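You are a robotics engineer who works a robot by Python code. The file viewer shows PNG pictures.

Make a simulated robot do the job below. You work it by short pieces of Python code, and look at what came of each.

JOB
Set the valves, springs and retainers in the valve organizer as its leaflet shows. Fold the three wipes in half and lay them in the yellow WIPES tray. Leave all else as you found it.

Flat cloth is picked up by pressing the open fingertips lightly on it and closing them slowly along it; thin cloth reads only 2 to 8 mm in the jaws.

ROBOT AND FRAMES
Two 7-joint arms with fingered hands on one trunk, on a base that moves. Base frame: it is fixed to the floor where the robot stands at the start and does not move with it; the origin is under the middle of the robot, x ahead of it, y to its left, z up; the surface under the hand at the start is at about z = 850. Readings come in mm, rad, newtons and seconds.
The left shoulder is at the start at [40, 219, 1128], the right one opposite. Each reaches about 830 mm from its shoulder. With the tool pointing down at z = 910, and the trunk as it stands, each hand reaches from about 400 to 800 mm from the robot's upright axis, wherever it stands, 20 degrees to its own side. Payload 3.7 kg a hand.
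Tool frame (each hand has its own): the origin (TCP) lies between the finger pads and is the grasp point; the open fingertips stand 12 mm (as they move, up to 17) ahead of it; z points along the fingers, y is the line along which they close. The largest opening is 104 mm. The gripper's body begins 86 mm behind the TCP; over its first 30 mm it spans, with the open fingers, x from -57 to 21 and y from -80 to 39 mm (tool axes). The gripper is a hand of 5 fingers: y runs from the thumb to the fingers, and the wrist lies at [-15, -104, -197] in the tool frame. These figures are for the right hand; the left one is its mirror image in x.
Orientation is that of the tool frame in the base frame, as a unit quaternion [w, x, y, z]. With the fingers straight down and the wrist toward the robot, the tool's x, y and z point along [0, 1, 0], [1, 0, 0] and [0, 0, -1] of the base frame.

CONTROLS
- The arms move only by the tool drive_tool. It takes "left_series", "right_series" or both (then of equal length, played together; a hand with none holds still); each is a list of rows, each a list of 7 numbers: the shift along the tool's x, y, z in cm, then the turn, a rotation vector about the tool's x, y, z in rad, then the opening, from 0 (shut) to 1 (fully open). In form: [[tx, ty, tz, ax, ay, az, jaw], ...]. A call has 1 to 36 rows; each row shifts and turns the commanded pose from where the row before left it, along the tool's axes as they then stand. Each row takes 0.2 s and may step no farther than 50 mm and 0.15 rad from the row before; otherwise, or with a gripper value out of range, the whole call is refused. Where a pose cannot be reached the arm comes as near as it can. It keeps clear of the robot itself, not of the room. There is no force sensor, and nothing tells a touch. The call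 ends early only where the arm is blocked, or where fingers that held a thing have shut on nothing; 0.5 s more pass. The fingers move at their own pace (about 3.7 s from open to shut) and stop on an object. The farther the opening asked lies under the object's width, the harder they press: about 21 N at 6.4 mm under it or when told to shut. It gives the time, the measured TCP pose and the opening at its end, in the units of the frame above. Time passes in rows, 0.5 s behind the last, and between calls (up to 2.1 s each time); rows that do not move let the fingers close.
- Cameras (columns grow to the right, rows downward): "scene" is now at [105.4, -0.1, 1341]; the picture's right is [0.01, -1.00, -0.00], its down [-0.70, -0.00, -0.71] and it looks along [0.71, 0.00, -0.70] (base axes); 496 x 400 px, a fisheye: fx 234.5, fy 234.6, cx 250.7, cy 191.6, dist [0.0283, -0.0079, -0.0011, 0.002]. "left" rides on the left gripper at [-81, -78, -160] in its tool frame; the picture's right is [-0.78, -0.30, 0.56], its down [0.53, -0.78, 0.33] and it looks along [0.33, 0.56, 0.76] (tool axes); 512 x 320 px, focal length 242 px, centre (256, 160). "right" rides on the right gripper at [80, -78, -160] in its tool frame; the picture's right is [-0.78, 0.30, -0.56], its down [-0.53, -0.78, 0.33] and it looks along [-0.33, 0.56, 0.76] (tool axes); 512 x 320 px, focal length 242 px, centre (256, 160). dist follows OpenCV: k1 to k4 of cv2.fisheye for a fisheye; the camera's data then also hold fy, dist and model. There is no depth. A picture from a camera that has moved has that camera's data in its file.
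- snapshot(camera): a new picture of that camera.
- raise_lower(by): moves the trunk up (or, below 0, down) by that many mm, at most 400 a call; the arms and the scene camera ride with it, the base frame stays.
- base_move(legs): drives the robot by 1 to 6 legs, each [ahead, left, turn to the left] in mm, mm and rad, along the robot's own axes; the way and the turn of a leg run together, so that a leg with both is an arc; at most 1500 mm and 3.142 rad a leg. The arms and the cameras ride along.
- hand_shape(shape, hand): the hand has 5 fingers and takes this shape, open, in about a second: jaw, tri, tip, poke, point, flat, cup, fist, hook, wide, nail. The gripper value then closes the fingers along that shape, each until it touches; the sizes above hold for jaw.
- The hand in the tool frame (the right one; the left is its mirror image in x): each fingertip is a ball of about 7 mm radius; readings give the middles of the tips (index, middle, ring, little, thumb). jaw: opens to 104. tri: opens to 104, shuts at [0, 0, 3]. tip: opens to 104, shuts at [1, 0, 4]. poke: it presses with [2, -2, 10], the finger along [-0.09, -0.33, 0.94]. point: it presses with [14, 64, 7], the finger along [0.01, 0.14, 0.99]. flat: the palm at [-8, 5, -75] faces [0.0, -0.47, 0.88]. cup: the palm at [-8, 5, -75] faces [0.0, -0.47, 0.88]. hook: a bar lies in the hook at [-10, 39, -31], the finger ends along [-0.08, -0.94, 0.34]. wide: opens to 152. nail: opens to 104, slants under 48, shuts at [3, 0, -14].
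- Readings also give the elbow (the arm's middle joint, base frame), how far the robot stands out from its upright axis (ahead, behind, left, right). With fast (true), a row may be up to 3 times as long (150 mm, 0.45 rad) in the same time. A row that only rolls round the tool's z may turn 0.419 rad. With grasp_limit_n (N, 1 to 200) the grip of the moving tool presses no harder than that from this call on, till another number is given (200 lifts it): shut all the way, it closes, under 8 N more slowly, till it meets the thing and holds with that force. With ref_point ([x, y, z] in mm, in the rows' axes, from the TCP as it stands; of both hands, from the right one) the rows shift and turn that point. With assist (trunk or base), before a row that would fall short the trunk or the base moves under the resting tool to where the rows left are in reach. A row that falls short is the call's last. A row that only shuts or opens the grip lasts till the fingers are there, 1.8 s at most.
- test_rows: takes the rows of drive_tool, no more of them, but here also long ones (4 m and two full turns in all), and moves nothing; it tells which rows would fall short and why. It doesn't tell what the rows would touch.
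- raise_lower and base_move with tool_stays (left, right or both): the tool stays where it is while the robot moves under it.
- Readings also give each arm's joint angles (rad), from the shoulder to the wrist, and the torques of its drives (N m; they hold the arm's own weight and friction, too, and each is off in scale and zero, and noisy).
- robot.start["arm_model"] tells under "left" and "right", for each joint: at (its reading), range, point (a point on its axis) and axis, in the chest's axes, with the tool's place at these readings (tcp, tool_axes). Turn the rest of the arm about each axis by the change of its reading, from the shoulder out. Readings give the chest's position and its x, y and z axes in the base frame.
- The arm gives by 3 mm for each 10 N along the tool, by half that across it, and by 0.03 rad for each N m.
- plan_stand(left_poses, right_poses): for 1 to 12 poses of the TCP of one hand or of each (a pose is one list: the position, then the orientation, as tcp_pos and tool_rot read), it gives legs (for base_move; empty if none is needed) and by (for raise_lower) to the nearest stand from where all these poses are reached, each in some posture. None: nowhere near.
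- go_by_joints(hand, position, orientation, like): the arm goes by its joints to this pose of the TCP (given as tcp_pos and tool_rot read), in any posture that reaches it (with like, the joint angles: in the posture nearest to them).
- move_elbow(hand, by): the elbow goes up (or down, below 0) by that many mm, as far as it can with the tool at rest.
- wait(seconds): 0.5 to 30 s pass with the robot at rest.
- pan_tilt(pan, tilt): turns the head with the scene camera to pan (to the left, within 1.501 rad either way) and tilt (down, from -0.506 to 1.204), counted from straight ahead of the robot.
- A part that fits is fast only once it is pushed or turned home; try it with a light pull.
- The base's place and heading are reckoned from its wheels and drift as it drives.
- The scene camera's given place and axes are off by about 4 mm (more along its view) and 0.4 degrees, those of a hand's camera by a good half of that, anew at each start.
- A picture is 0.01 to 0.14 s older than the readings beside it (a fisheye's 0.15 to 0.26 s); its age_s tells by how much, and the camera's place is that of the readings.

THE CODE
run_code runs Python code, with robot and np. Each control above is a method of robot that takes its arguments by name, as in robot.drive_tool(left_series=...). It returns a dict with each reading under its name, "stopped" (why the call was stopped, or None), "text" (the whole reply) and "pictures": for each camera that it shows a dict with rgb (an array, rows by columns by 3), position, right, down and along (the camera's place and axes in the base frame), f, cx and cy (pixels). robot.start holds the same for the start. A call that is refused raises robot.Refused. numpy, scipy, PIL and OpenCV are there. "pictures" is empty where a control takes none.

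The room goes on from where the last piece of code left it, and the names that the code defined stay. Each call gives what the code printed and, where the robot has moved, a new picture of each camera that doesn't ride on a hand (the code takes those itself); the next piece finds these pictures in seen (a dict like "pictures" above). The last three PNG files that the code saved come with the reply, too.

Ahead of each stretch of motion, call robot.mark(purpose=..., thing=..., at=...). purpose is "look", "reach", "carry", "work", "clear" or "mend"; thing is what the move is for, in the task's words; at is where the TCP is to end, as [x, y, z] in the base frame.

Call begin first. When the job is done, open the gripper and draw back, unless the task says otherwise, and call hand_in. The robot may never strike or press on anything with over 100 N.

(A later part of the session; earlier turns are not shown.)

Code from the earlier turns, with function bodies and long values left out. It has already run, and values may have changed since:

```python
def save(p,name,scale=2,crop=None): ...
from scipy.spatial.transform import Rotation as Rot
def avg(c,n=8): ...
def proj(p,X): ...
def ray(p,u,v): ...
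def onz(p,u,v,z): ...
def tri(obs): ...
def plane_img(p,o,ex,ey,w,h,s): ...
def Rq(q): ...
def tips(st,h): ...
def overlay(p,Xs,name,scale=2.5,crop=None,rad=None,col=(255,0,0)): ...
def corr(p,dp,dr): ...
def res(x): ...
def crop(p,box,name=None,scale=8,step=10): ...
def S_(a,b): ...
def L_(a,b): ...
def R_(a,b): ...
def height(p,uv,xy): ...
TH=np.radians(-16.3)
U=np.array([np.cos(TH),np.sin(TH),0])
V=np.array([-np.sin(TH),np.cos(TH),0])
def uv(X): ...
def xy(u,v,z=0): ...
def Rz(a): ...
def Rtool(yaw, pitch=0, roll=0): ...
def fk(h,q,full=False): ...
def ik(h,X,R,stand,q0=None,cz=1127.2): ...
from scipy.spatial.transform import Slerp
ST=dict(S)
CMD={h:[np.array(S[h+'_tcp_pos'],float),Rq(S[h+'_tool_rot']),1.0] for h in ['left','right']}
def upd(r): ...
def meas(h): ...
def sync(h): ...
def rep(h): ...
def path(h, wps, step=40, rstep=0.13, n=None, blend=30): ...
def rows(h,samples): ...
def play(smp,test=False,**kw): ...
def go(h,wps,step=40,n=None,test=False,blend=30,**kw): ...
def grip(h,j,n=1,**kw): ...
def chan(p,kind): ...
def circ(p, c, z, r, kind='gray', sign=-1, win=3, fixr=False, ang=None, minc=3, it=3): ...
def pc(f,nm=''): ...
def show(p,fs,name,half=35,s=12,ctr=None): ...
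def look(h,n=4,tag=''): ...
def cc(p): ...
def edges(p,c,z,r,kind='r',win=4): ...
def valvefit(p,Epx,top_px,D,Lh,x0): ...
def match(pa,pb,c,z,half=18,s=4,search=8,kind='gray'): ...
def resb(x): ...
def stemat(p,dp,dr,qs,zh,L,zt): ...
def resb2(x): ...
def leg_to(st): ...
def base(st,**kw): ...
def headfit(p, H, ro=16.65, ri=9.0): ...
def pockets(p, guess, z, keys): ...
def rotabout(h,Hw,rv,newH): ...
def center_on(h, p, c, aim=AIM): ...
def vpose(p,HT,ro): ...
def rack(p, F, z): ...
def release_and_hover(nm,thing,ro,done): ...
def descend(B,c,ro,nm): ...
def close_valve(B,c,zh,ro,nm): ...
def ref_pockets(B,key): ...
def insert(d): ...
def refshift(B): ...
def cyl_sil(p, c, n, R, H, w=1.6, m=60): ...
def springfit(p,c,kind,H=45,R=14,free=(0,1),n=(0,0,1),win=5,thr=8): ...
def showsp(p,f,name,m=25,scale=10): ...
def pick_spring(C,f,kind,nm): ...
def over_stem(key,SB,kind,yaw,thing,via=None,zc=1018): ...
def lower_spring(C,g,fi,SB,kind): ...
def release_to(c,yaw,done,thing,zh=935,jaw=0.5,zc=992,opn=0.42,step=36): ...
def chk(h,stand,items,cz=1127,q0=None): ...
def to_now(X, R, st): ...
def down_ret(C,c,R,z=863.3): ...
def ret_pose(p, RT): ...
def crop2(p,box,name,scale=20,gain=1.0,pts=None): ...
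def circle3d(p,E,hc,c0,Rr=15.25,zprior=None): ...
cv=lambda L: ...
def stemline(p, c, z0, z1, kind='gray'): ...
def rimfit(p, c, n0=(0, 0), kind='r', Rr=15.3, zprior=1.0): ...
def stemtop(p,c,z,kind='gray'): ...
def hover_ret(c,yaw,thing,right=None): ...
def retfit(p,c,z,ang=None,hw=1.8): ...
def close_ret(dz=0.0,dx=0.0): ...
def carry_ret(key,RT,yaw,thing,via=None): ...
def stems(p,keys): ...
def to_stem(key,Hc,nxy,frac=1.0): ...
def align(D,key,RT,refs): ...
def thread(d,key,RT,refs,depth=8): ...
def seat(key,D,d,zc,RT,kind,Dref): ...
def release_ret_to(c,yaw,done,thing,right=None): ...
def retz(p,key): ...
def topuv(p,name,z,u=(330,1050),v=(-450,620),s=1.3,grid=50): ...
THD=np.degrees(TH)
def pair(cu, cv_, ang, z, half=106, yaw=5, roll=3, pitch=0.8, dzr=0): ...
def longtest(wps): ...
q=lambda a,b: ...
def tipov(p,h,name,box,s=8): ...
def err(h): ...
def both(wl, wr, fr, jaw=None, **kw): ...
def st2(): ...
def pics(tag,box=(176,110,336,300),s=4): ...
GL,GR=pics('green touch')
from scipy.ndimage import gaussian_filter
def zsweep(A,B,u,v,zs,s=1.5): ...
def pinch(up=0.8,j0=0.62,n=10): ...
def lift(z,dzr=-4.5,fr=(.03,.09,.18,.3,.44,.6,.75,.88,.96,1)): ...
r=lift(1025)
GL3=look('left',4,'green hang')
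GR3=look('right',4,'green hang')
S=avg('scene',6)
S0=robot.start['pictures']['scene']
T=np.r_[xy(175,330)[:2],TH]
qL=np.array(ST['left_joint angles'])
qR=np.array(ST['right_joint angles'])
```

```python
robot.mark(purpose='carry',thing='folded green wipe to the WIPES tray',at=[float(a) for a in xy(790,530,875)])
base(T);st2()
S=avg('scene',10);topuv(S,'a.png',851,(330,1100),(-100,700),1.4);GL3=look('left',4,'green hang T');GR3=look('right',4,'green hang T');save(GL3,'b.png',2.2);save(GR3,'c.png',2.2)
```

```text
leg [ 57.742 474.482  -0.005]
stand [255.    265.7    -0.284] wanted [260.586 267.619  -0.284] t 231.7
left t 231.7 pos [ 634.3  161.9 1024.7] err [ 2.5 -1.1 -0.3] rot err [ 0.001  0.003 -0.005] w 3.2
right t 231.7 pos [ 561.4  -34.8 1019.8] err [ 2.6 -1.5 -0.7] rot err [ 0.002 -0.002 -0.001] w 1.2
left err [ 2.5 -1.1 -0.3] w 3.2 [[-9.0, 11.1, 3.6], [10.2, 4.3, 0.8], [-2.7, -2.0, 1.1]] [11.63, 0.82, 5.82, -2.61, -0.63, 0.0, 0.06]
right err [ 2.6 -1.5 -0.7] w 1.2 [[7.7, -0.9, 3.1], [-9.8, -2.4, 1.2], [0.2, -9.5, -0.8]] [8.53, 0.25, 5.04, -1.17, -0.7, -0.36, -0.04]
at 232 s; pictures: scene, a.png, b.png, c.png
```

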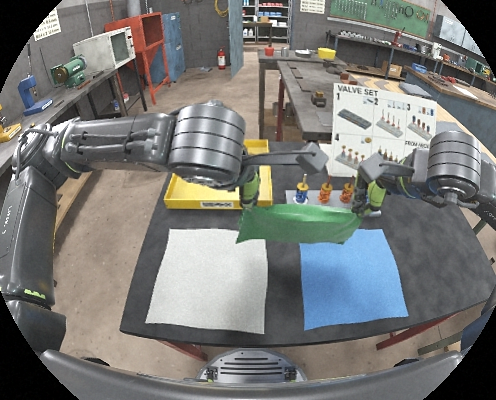

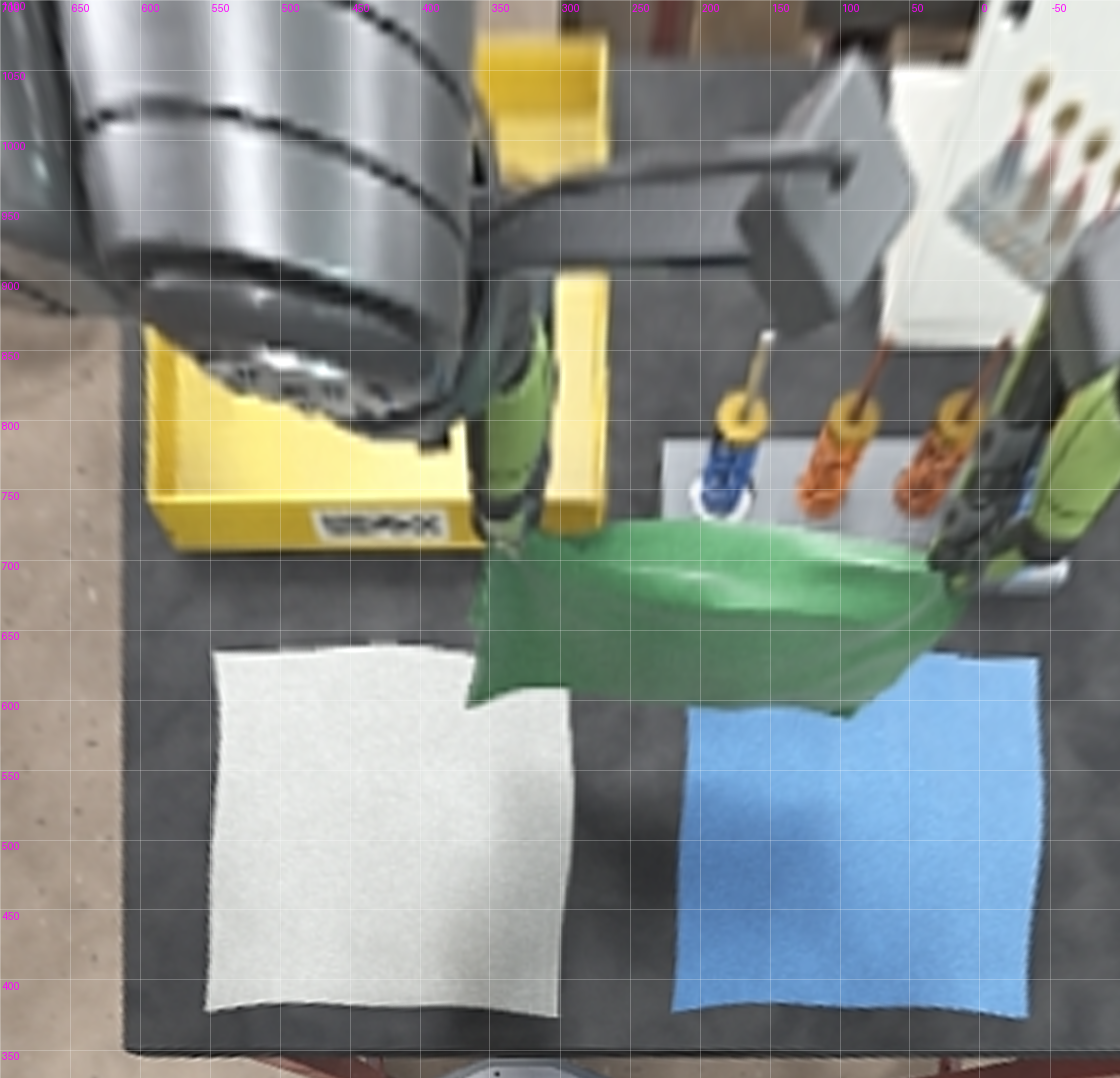

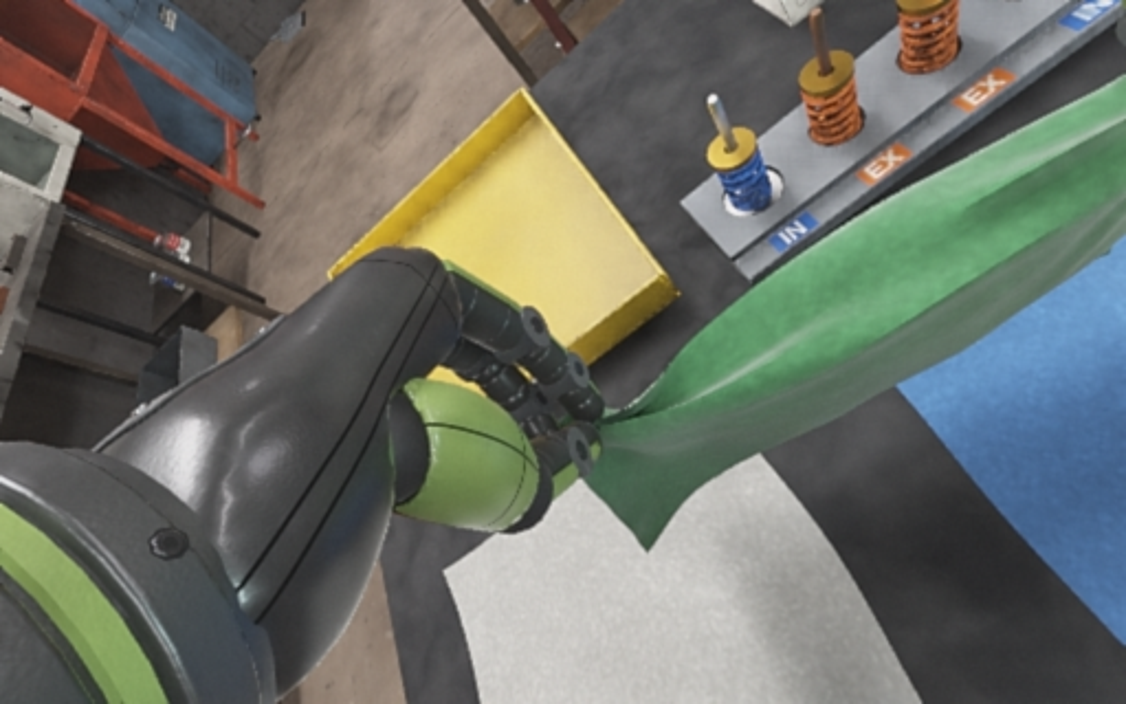

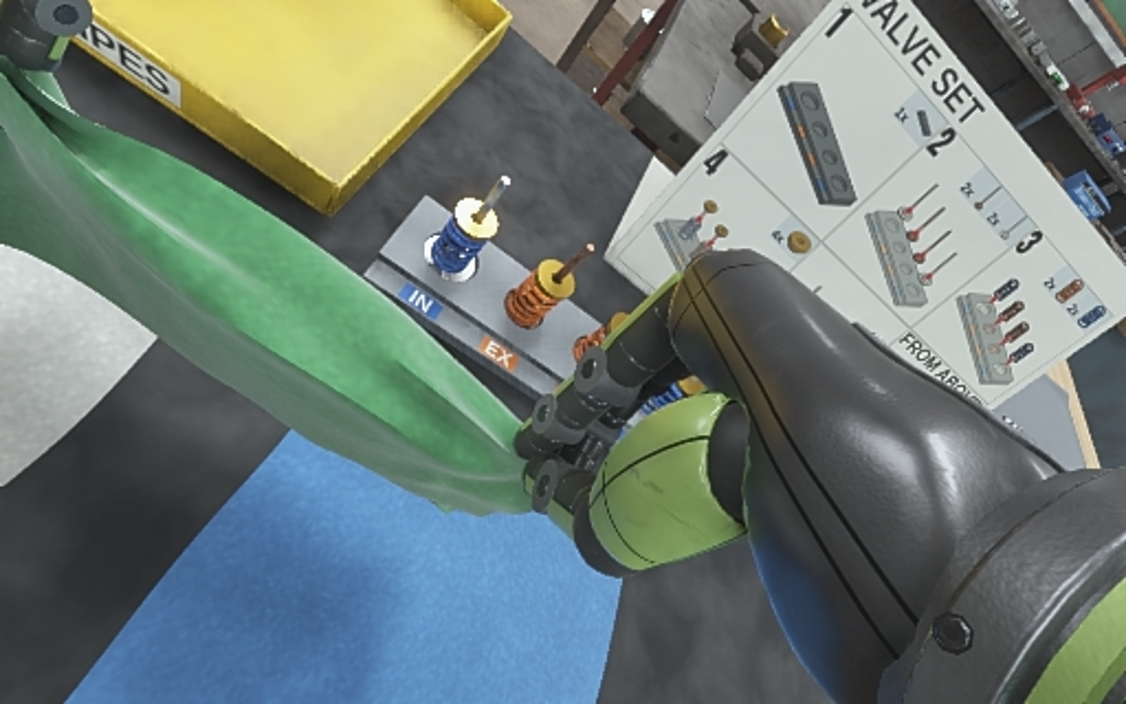

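```python
print(ST['robot x, y, heading'],ST['chest position']);sync('left');sync('right')
q=lambda a,b,s=2.2:(a/s-.5,b/s-.5)
for nm,p,pts,z in (('L',GL3,[(665,275),(525,88),(329,275)],887),('Lb',GL3,[(681,294)],852),('R',GR3,[(337,190),(511,16)],882),('Rb',GR3,[(331,214)],847)):
    print(nm,[uv(onz(p,*q(*a),z)).round(1) for a in pts])
def t2(p,a,b,z=851,u1=1100,v1=700,s=1.4): return proj(p,xy(u1-b/s,v1-a/s,z)).ravel()
for nm,a in (('NL rim',(148,497)),('NR rim',(604,497)),('FR rim',(607,35))): print(nm,uv(onz(S,*t2(S,*a),886)).round(1))
X,e=tri([(GL3,*q(650,552)),(S,*t2(S,468,708))]);print('cloth corner',uv(X).round(1),X[2].round(1),e)
print('hands',uv(meas('left')[0]),uv(meas('right')[0]))
X,e=tri([(GL3,*q(665,275)),(S,*t2(S,604,497))]);print('rim',uv(X).round(1),X[2].round(1),e)
X,e=tri([(GL3,*q(665,275)),(GR3,*q(337,190))]);print('rim',uv(X).round(1),X[2].round(1),e)
```

```text
[255.0, 265.7, -0.284] [257.6, 263.0, 1128.3]
L [array([703.6, 275.4]), array([1004.6,  274.2]), array([1005.3,  579.3])]
Lb [array([707. , 275.1])]
R [array([694.4, 274.7]), array([987.4, 274.4])]
Rb [array([700.9, 275.7])]
NL rim [711.7 575.3]
NR rim [711.7 272.7]
FR rim [1018.3  270.7]
cloth corner [540.4 359. ] 934.1 [0.3, 0.3]
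hands [563.3646 333.4194] [548.6019 124.1651]
rim [682.5 275.6] 915.7 [0.9, 0.9]
rim [701.  275.5] 881.9 [5.2, 5.2]
at 232 s; pictures: none, as the robot has not moved
```

```python
def pairpath(wps,off,pitch,step=40,n=None,blend=80,yaw=4,roll=2.5,ang=0.0,jaw=0.0):
    # left hand follows wps; the right keeps an offset that blends to off (du,dv,dz)
    RL_=Rtool(THD+ang-yaw,pitch,-roll);RRr=Rtool(THD+ang+yaw,pitch,roll)
    L=path('left',[(w,None,jaw) for w in wps],step=step,n=n,blend=blend)
    o0=CMD['right'][0]-CMD['left'][0];o1=xy(*off)
    d=np.cumsum([np.linalg.norm(a[0]-b) for a,b in zip(L,[CMD['left'][0]]+[a[0] for a in L[:-1]])]);f=d/d[-1]
    sl=Slerp([0,1],Rot.from_matrix([CMD['left'][1],RL_]));sr=Slerp([0,1],Rot.from_matrix([CMD['right'][1],RRr]))
    return {'left':[(a[0],sl(min(t,1)).as_matrix(),jaw) for a,t in zip(L,f)],'right':[(a[0]+o0+(o1-o0)*t,sr(min(t,1)).as_matrix(),jaw) for a,t in zip(L,f)]}
sm=pairpath([xy(640,527,1028),xy(800,527,1025),xy(945,527,1000)],(0,-210,-4),30,step=38)
print(len(sm['left']));play(sm,test=True)
```

```text
15
every row is in reach
left fingertips at the last pose, as now bent (base frame): [[1063.0, 230.0, 1003.0], [1063.0, 250.0, 1001.0], [1032.0, 281.0, 1053.0], [1033.0, 293.0, 1057.0], [1053.0, 240.0, 998.0]]
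right fingertips at the last pose, as now bent (base frame): [[999.0, 48.0, 994.0], [993.0, 31.0, 994.0], [955.0, 21.0, 1051.0], [950.0, 10.0, 1053.0], [988.0, 42.0, 991.0]]
at 232 s; pictures: scene
```

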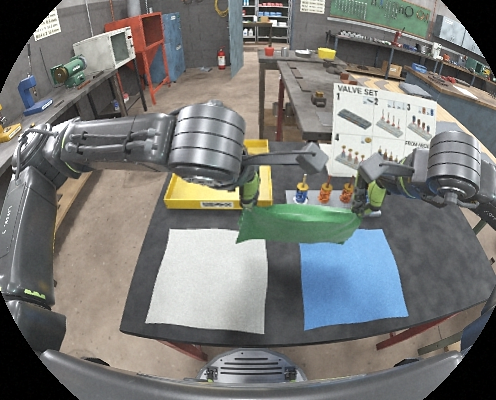

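```python
sm=pairpath([xy(640,527,1028),xy(800,527,1025),xy(945,527,1000)],(0,-210,-1.5),30,step=36)
r=play(sm);print(r['stopped']);st2()
def views(tag,box=(130,110,330,260),s=6):
    global S,GL,GR
    S=avg('scene',8);GL=look('left',4,tag);GR=look('right',4,tag);crop(S,box,'a.png',s);save(GL,'b.png',2.2);save(GR,'c.png',2.2)
views('green over tray')
```

```text
left t 236.2 pos [1056.2  241.5  999.7] err [ 1.3  0.9 -0.3] rot err [ 0.001 -0.     0.002] w 3.0
right t 236.2 pos [996.8  40.4 998.7] err [0.8 1.4 0.2] rot err [-0.006  0.002 -0.002] w 0.8
None
left err [ 1.3  0.9 -0.3] w 3.0 [[-9.0, 11.1, 3.6], [9.8, 2.9, 1.1], [-3.2, -0.9, 0.1]] [17.99, 0.52, 6.37, 1.06, -0.34, 0.62, 0.09]
right err [0.8 1.4 0.2] w 0.8 [[6.9, -1.3, 3.2], [-9.8, -2.4, 1.2], [-0.6, -10.0, 0.8]] [19.17, -0.11, 4.97, 0.65, -0.58, -0.53, -0.06]
at 237 s; pictures: scene, a.png, b.png, c.png
```

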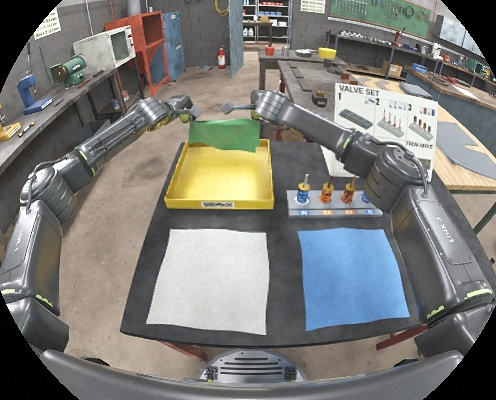

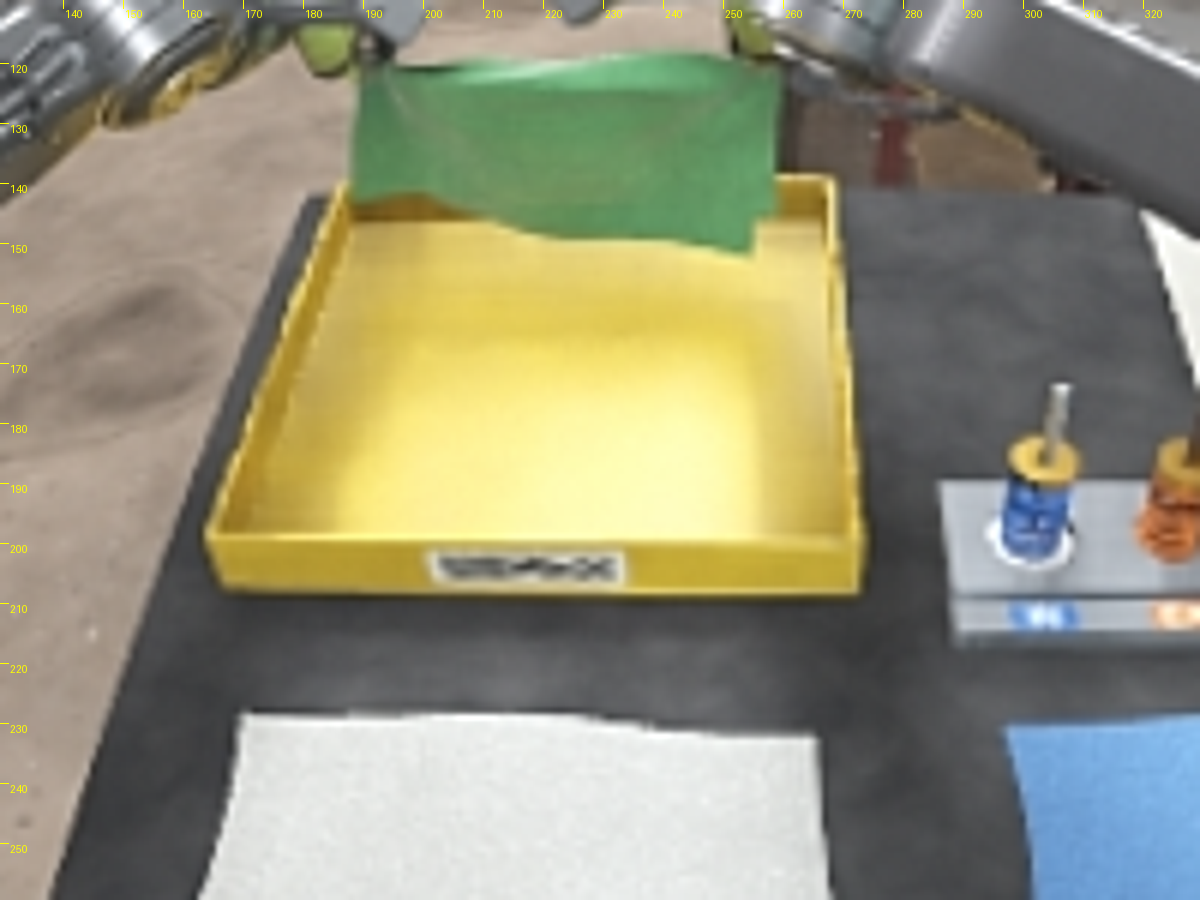

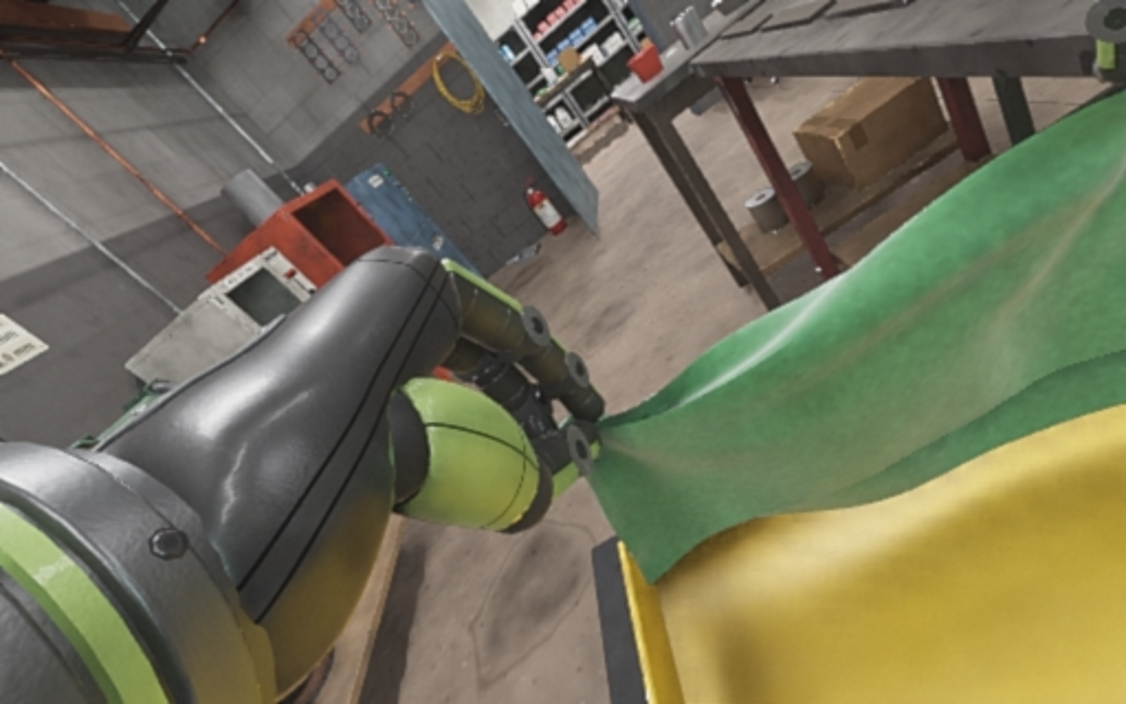

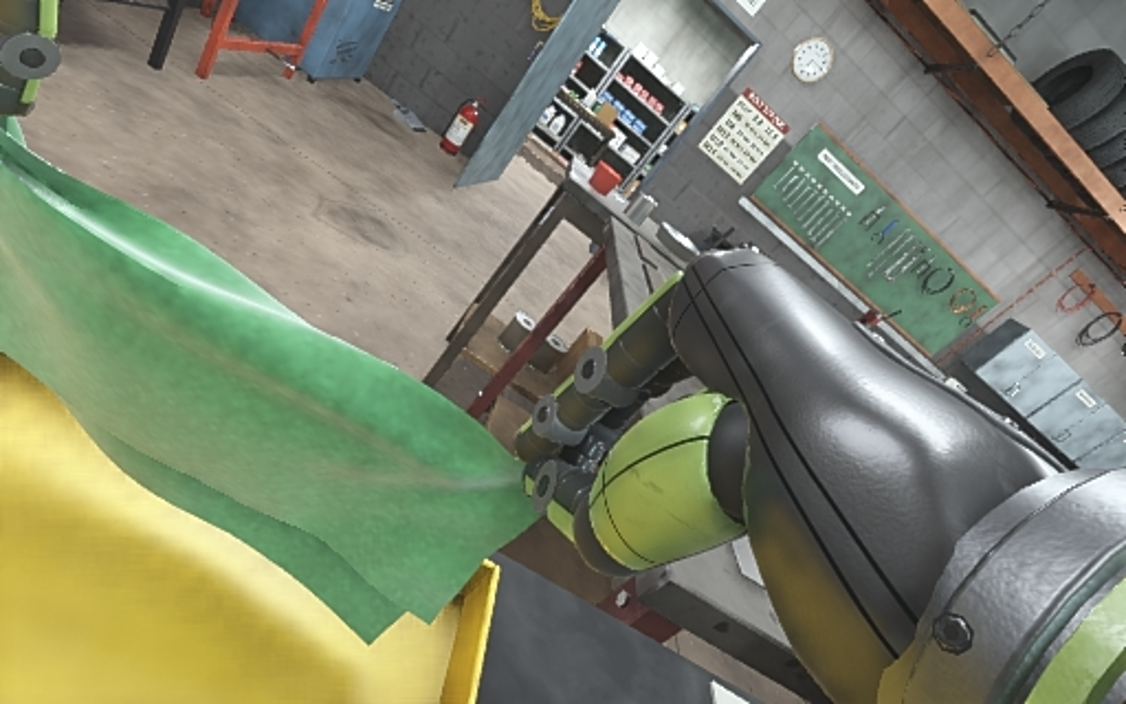

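```python
sc=lambda a,b,box=(130,110),s=6:(box[0]+a/s-.5,box[1]+b/s-.5)
for nm,p,a,b in (('R near',GR,(431,624),(775,215)),('R far',GR,(369,645),(752,257)),('L near',GL,(653,582),(355,203))):
    X,e=tri([(p,*q(*a)),(S,*sc(*b))]);print(nm,uv(X).round(1),X[2].round(1),e)
    for uu in (930,945,960):
        o=p['position'];d=ray(p,*q(*a));X=o+d*((uu-o@U)/(d@U));o=S['position'];d=ray(S,*sc(*b));Y=o+d*((uu+5-o@U)/(d@U));print('   ',uu,uv(X).round(),X[2].round(),'scene',uv(Y).round(),Y[2].round())
```

```text
R near [928.6 310.1] 912.0 [3.7, 3.7]
    930 [930. 312.] 906.0 scene [935. 307.] 910.0
    945 [945. 304.] 886.0 scene [950. 306.] 901.0
    960 [960. 296.] 865.0 scene [965. 306.] 891.0
R far [927. 323.] 885.2 [4.0, 4.0]
    930 [930. 325.] 877.0 scene [935. 319.] 882.0
    945 [945. 319.] 853.0 scene [950. 319.] 871.0
    960 [960. 312.] 829.0 scene [965. 319.] 861.0
L near [950.9 547.6] 911.1 [0.2, 0.2]
    930 [930. 537.] 936.0 scene [935. 542.] 921.0
    945 [945. 545.] 918.0 scene [950. 547.] 912.0
    960 [960. 552.] 900.0 scene [965. 552.] 902.0
at 237 s; pictures: none, as the robot has not moved
```

```python
robot.mark(purpose='carry',thing='lay the folded green wipe in the WIPES tray',at=[float(a) for a in xy(797,527,874)])
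sm=pairpath([xy(938,527,974),xy(890,527,946),xy(850,527,920),xy(812,527,885),xy(797,527,874)],(0,-211,-2.5),22,step=15,blend=15)
print(len(sm['left']));r=play(sm);print(r['stopped']);st2();views('green laid')
```

```text
15
left t 240.0 pos [913.1 282.5 875. ] err [0.2 0.4 1. ] rot err [-0.002  0.001  0.004] w 3.0
right t 240.0 pos [853.3  80.5 871.2] err [-0.4  0.9 -0.3] rot err [-0.    -0.002 -0.002] w 1.0
None
left err [0.2 0.4 1. ] w 3.0 [[-9.1, 12.3, 4.3], [9.8, 2.9, 1.1], [-3.2, -0.9, 0.1]] [12.61, 2.14, 6.02, 1.47, -0.27, 0.28, 0.02]
right err [-0.4  0.9 -0.3] w 1.0 [[6.9, -1.3, 3.2], [-9.8, -2.4, 1.2], [-0.6, -10.0, 0.8]] [15.74, -0.06, 6.41, 1.5, -0.74, -0.15, -0.08]
at 240 s; pictures: scene, a.png, b.png, c.png
```

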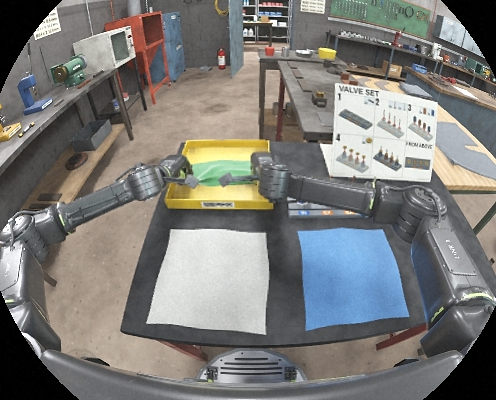

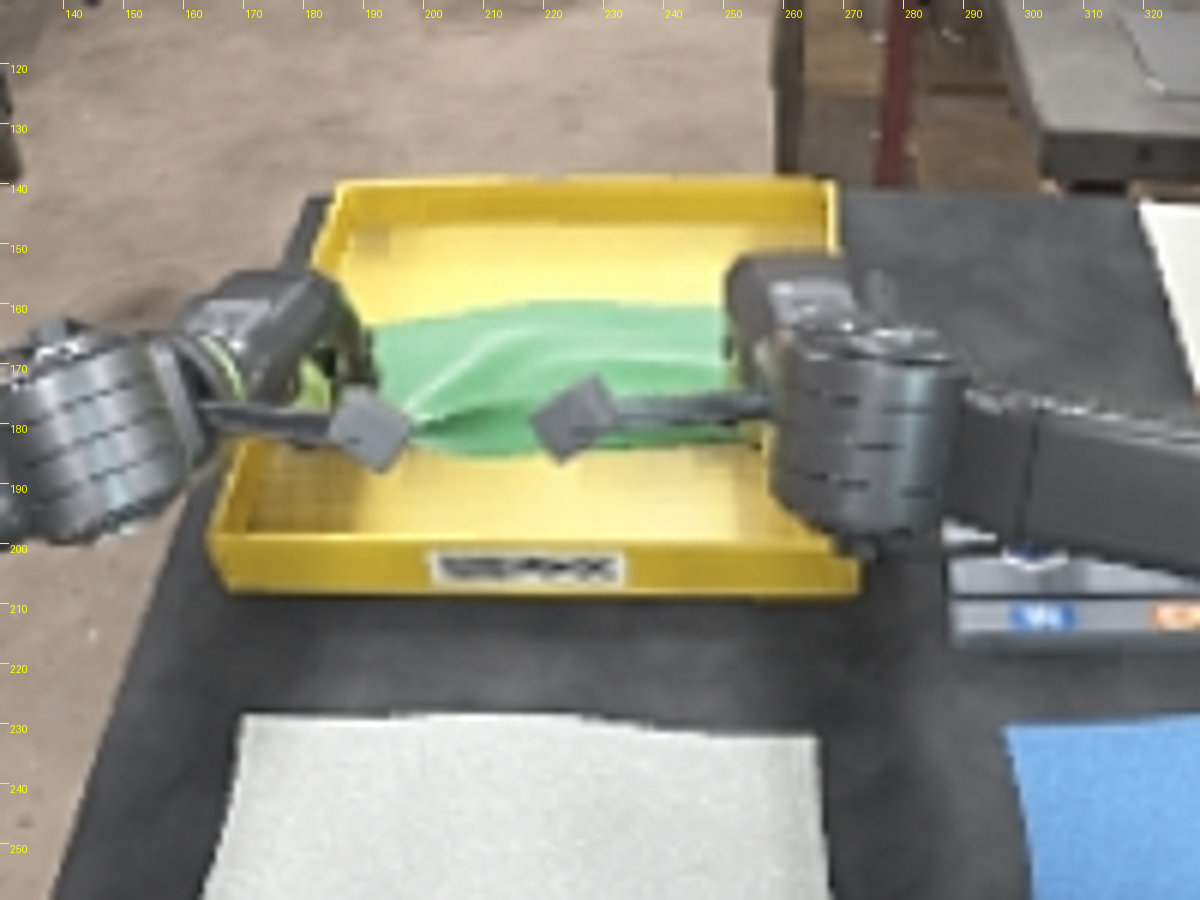

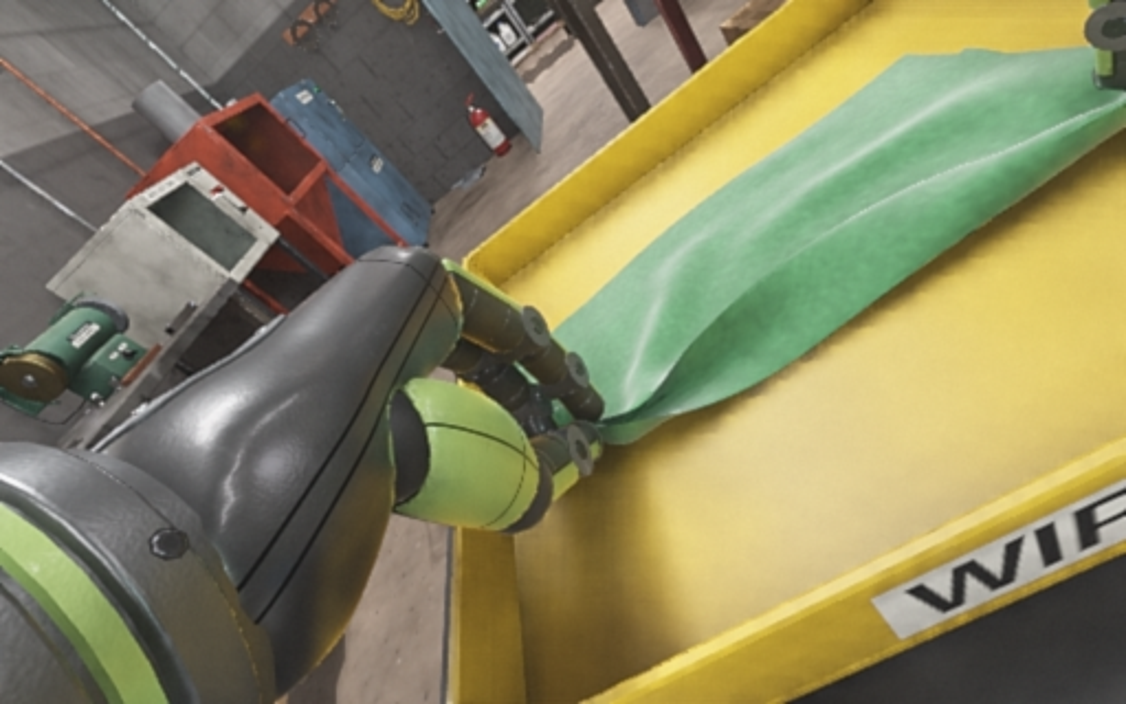

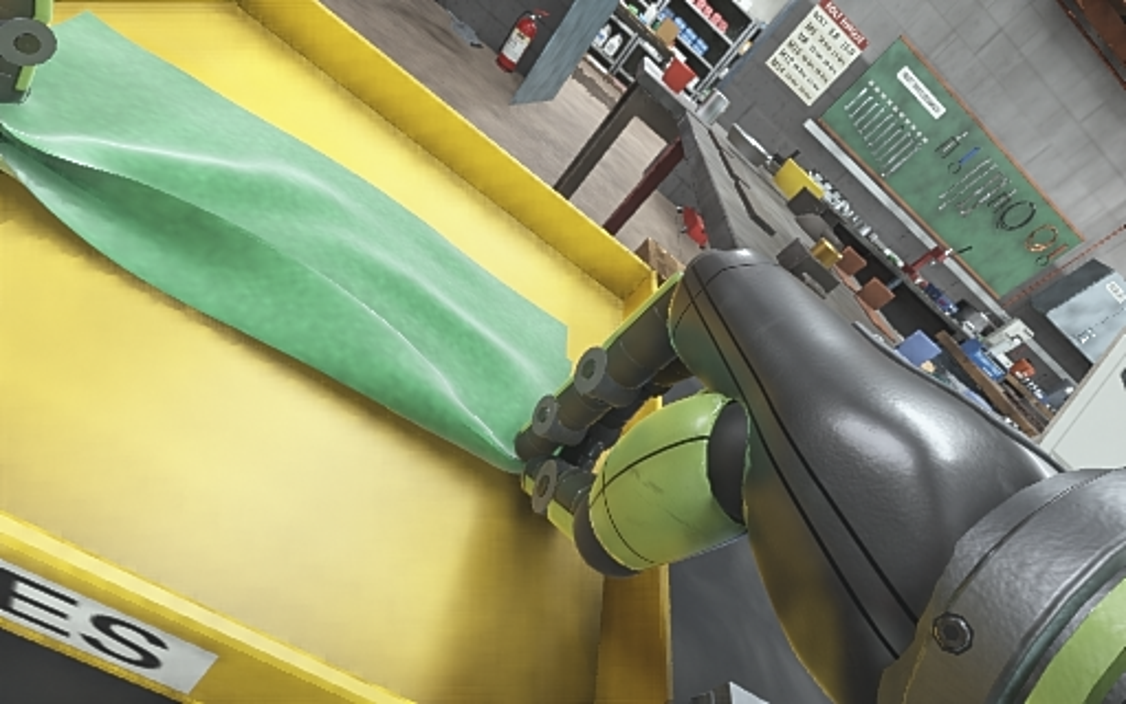

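```python
robot.mark(purpose='clear',thing='green wipe in the tray',at=[float(a) for a in xy(740,527,960)])
r=play({h:[(CMD[h][0],CMD[h][1],0.25)] for h in ('left','right')});print(r['stopped'])
sm=pairpath([xy(785,527,900),xy(745,527,960)],(-5,-214,-4),12,step=22,blend=15,jaw=0.3)
r=play(sm);print(r['stopped']);st2();views('green released')
```

```text
left t 241.3 pos [914.  282.  876.7] err [ 1.1 -0.1  2.7] rot err [-0.003 -0.     0.004] w 26.8
right t 241.3 pos [853.6  80.1 871.3] err [-0.1  0.5 -0.2] rot err [-0.    -0.002 -0.002] w 26.4
None
left t 243.2 pos [863.7 297.7 959.9] err [ 0.7  1.  -0.1] rot err [-0.003 -0.002  0.004] w 30.4
right t 243.2 pos [798.   94.  955.4] err [-0.1  1.3 -0.6] rot err [-0.001  0.    -0.004] w 30.4
None
left err [ 0.7  1.  -0.1] w 30.4 [[-8.5, 22.5, 3.8], [9.1, 23.2, 3.9], [0.3, -23.9, 2.5]] [12.55, 0.68, 6.84, 0.32, -0.59, 0.43, 0.07]
right err [-0.1  1.3 -0.6] w 30.4 [[9.4, 21.6, 3.8], [-9.1, 23.1, 4.2], [0.6, -24.4, 2.9]] [15.98, -0.31, 6.42, 1.08, -0.81, -0.3, 0.02]
at 243 s; pictures: scene, a.png, b.png, c.png
```

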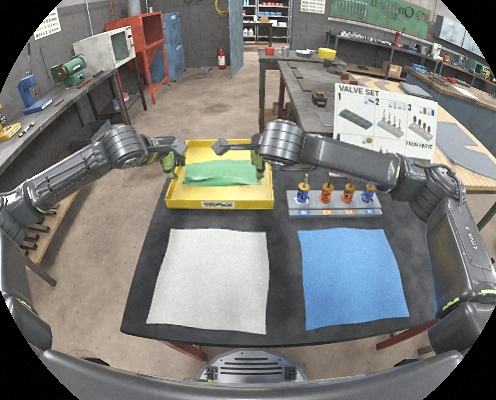

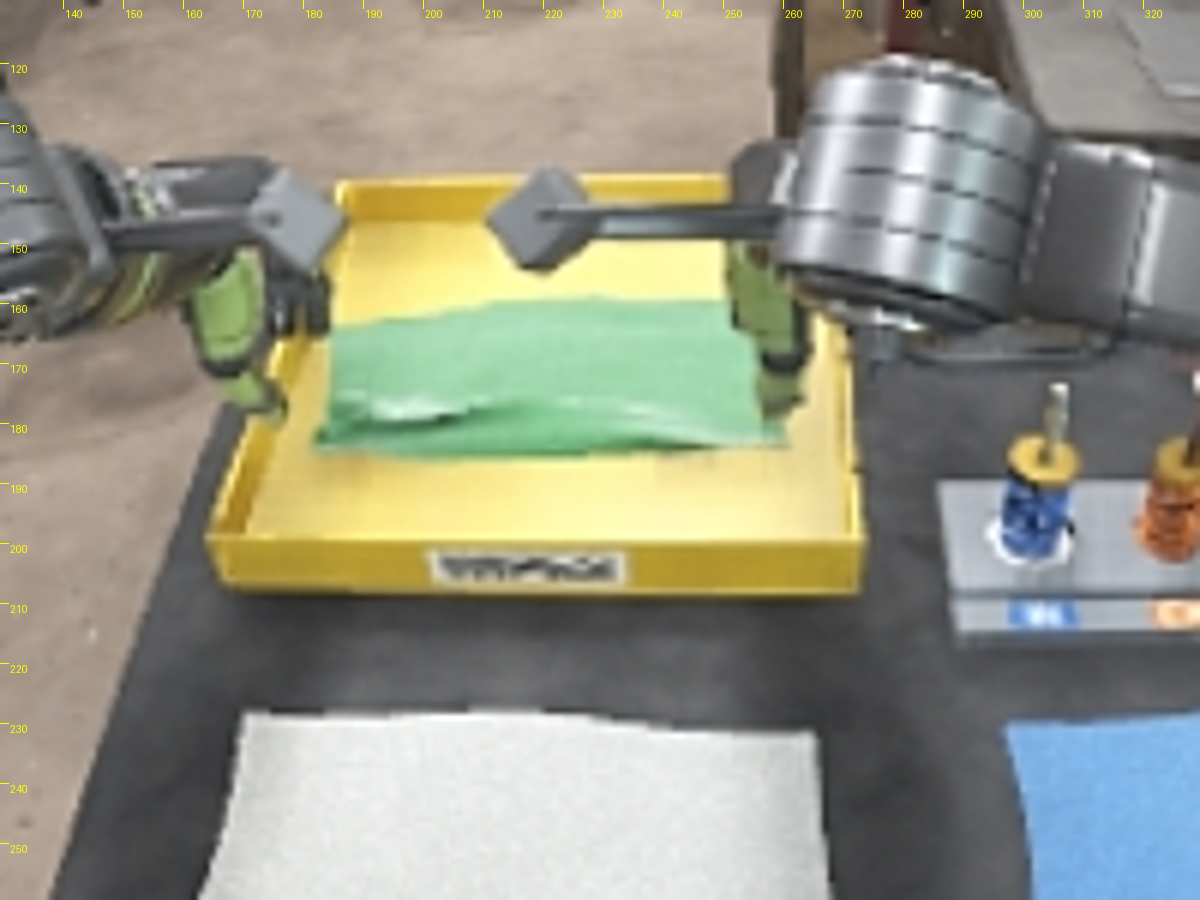

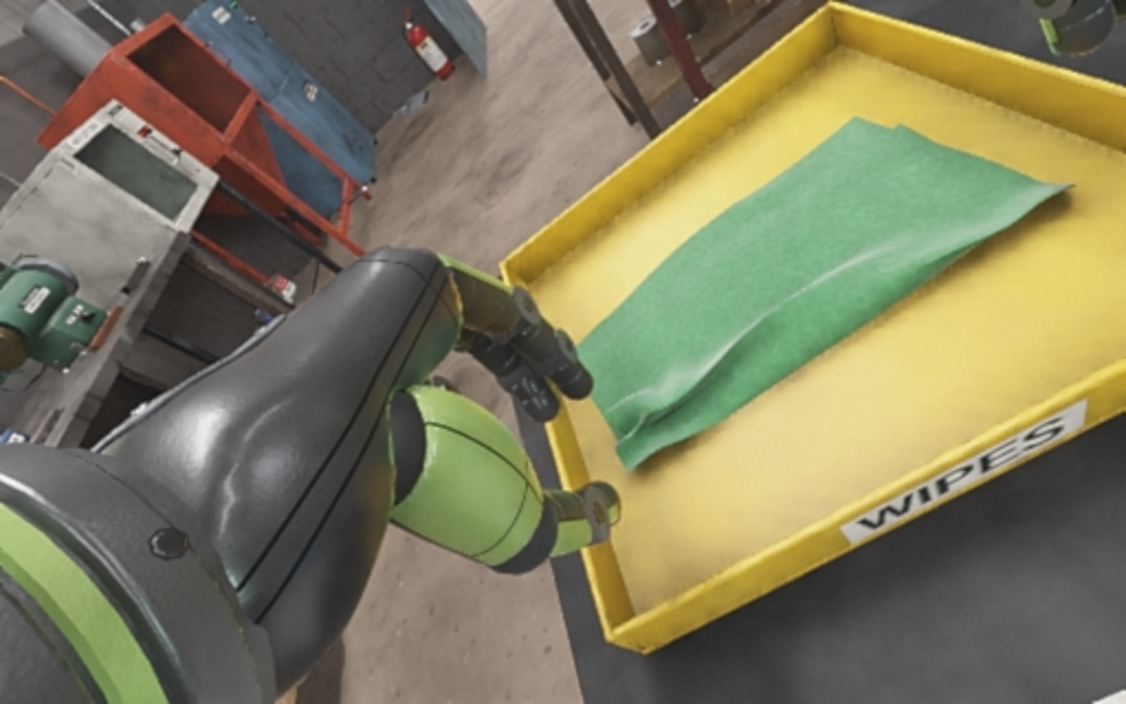

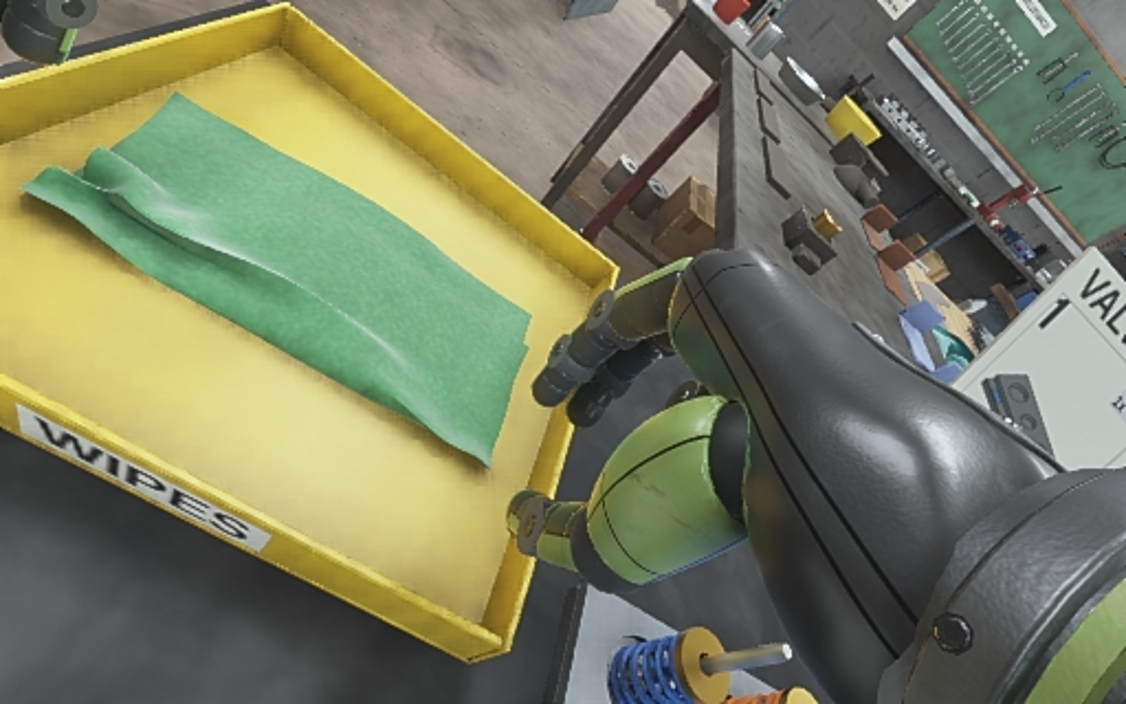

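```python
GL8=look('left',10,'green rel');GR8=look('right',10,'green rel')
topuv(GL8,'a.png',858,(740,960),(270,580),3.8,20);topuv(GR8,'b.png',852,(730,950),(270,580),3.8,20)
crop2(GR8,(0,30,130,130),'c.png',9,0.8)
```

```text
at 243 s; pictures: a.png, b.png, c.png
```

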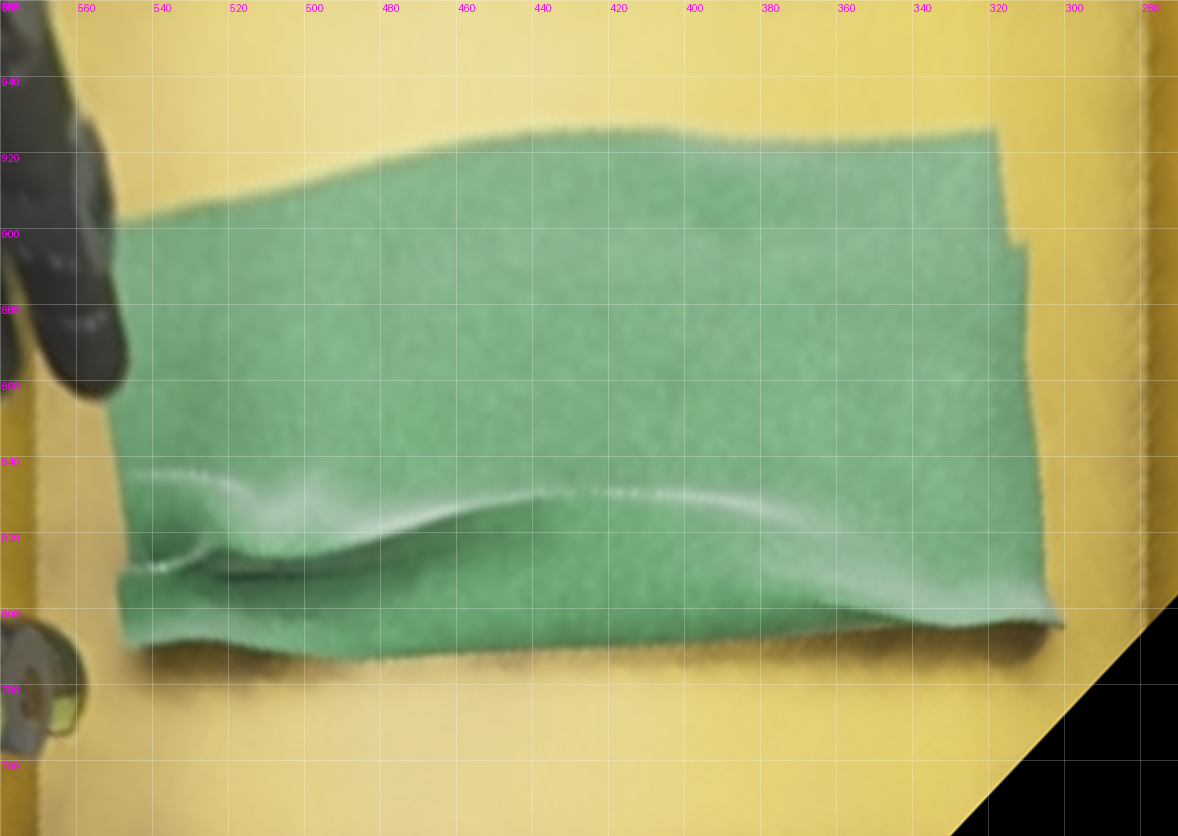

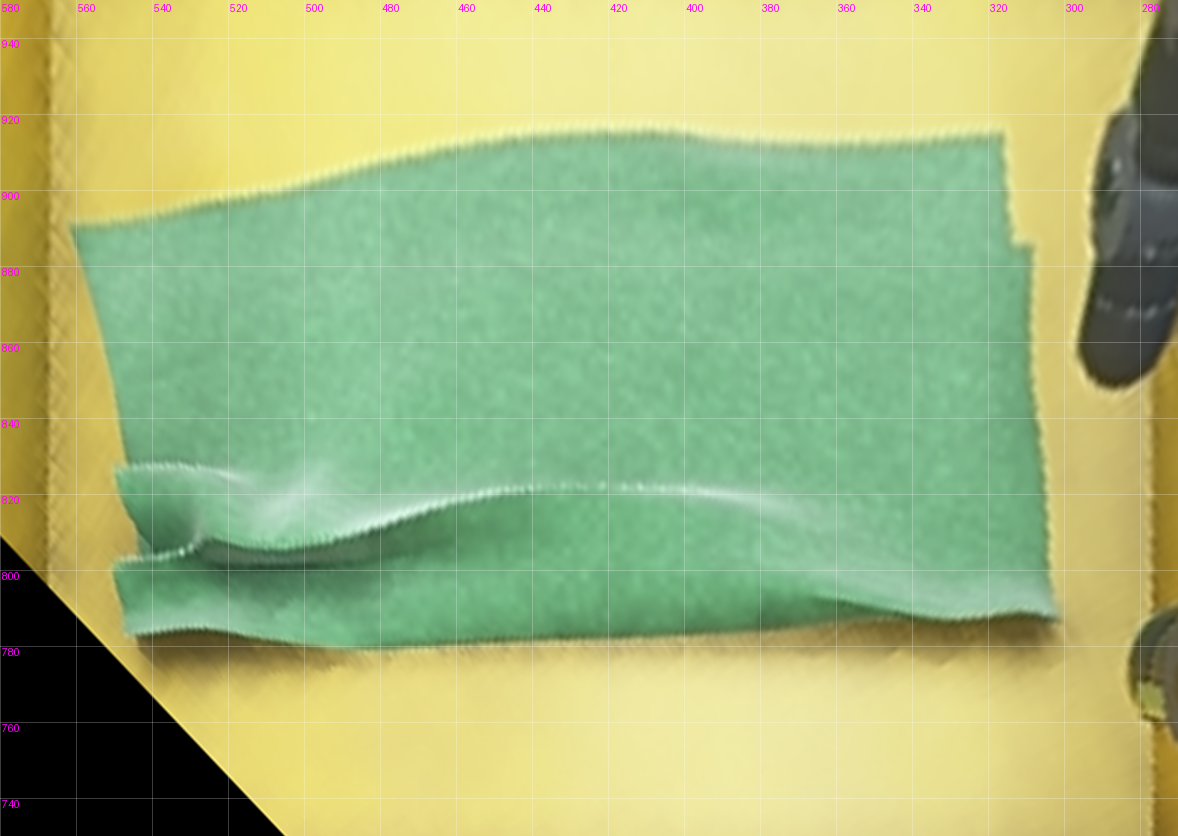

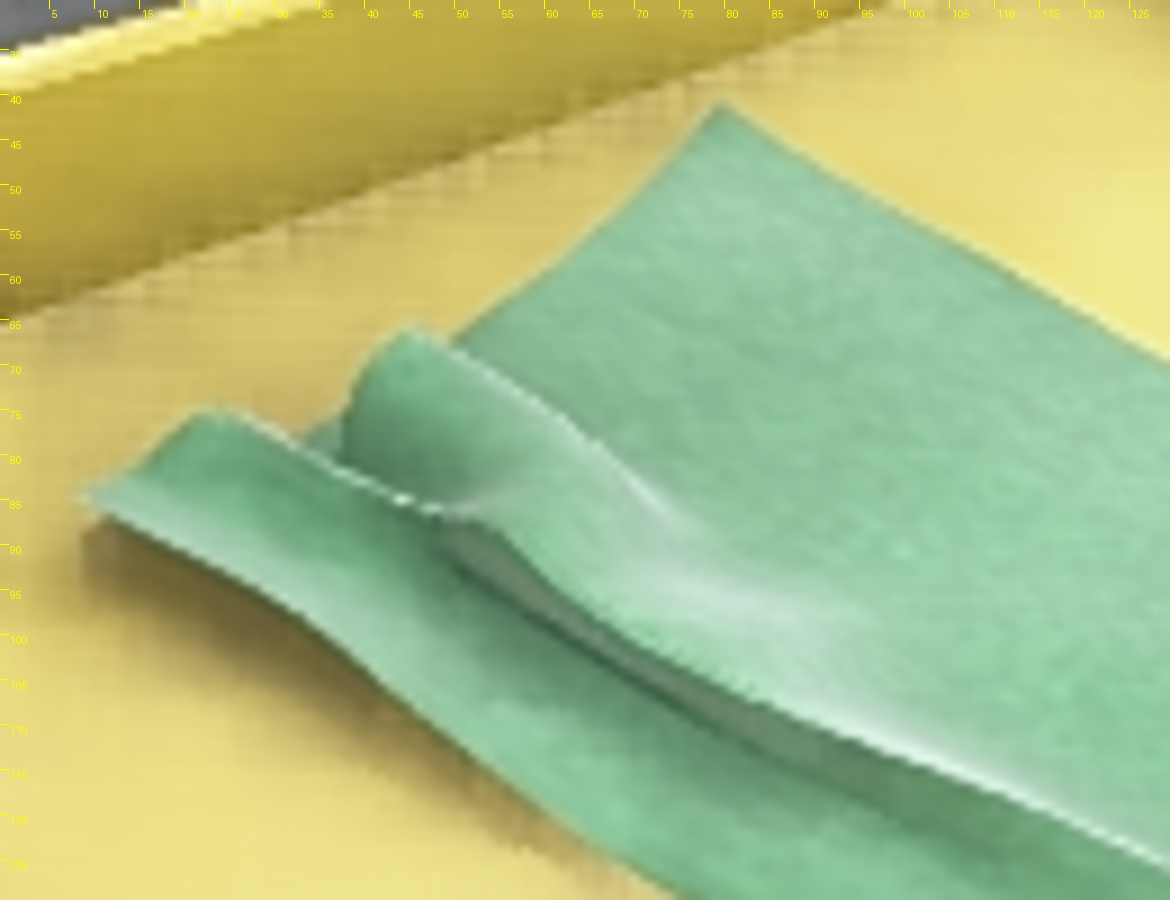

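```python
import matplotlib
from scipy.ndimage import uniform_filter
def stereo(A,B,u,v,zs,off,s=2.0,win=21):
    cs=[]
    for z in zs:
        a=plane_img(A,xy(u[1],v[1],z),-V,-U,v[1]-v[0],u[1]-u[0],s).astype(np.float32)[...,1]
        b=plane_img(B,xy(u[1]+off[0],v[1]+off[1],z+off[2]),-V,-U,v[1]-v[0],u[1]-u[0],s).astype(np.float32)[...,1]
        a=gaussian_filter(a,1.2)-gaussian_filter(a,5);b=gaussian_filter(b,1.2)-gaussian_filter(b,5)
        a/=np.sqrt(gaussian_filter(a*a,4)+.05);b/=np.sqrt(gaussian_filter(b*b,4)+.05)
        g=lambda x:gaussian_filter(x,(win/4,win/2))
        cs.append(g(a*b)/np.sqrt(g(a*a)*g(b*b)+1e-6))
    cs=np.array(cs);return np.array(zs)[cs.argmax(0)],cs.max(0)
GL8=look('left',30,'green rel');GR8=look('right',30,'green rel')
best=[]
for du in np.arange(-13,-7,1.0):
    Z,C=stereo(GL8,GR8,(840,900),(340,520),np.arange(852,868,1.0),(du,-1.5,-6));best.append((C.mean().round(3),du,np.median(Z)))
print(best)
```

```text
Traceback (most recent call last):
  File "code125", line 1, in <module>
    import matplotlib
ModuleNotFoundError: No module named 'matplotlib'
at 243 s; pictures: none, as the robot has not moved
```

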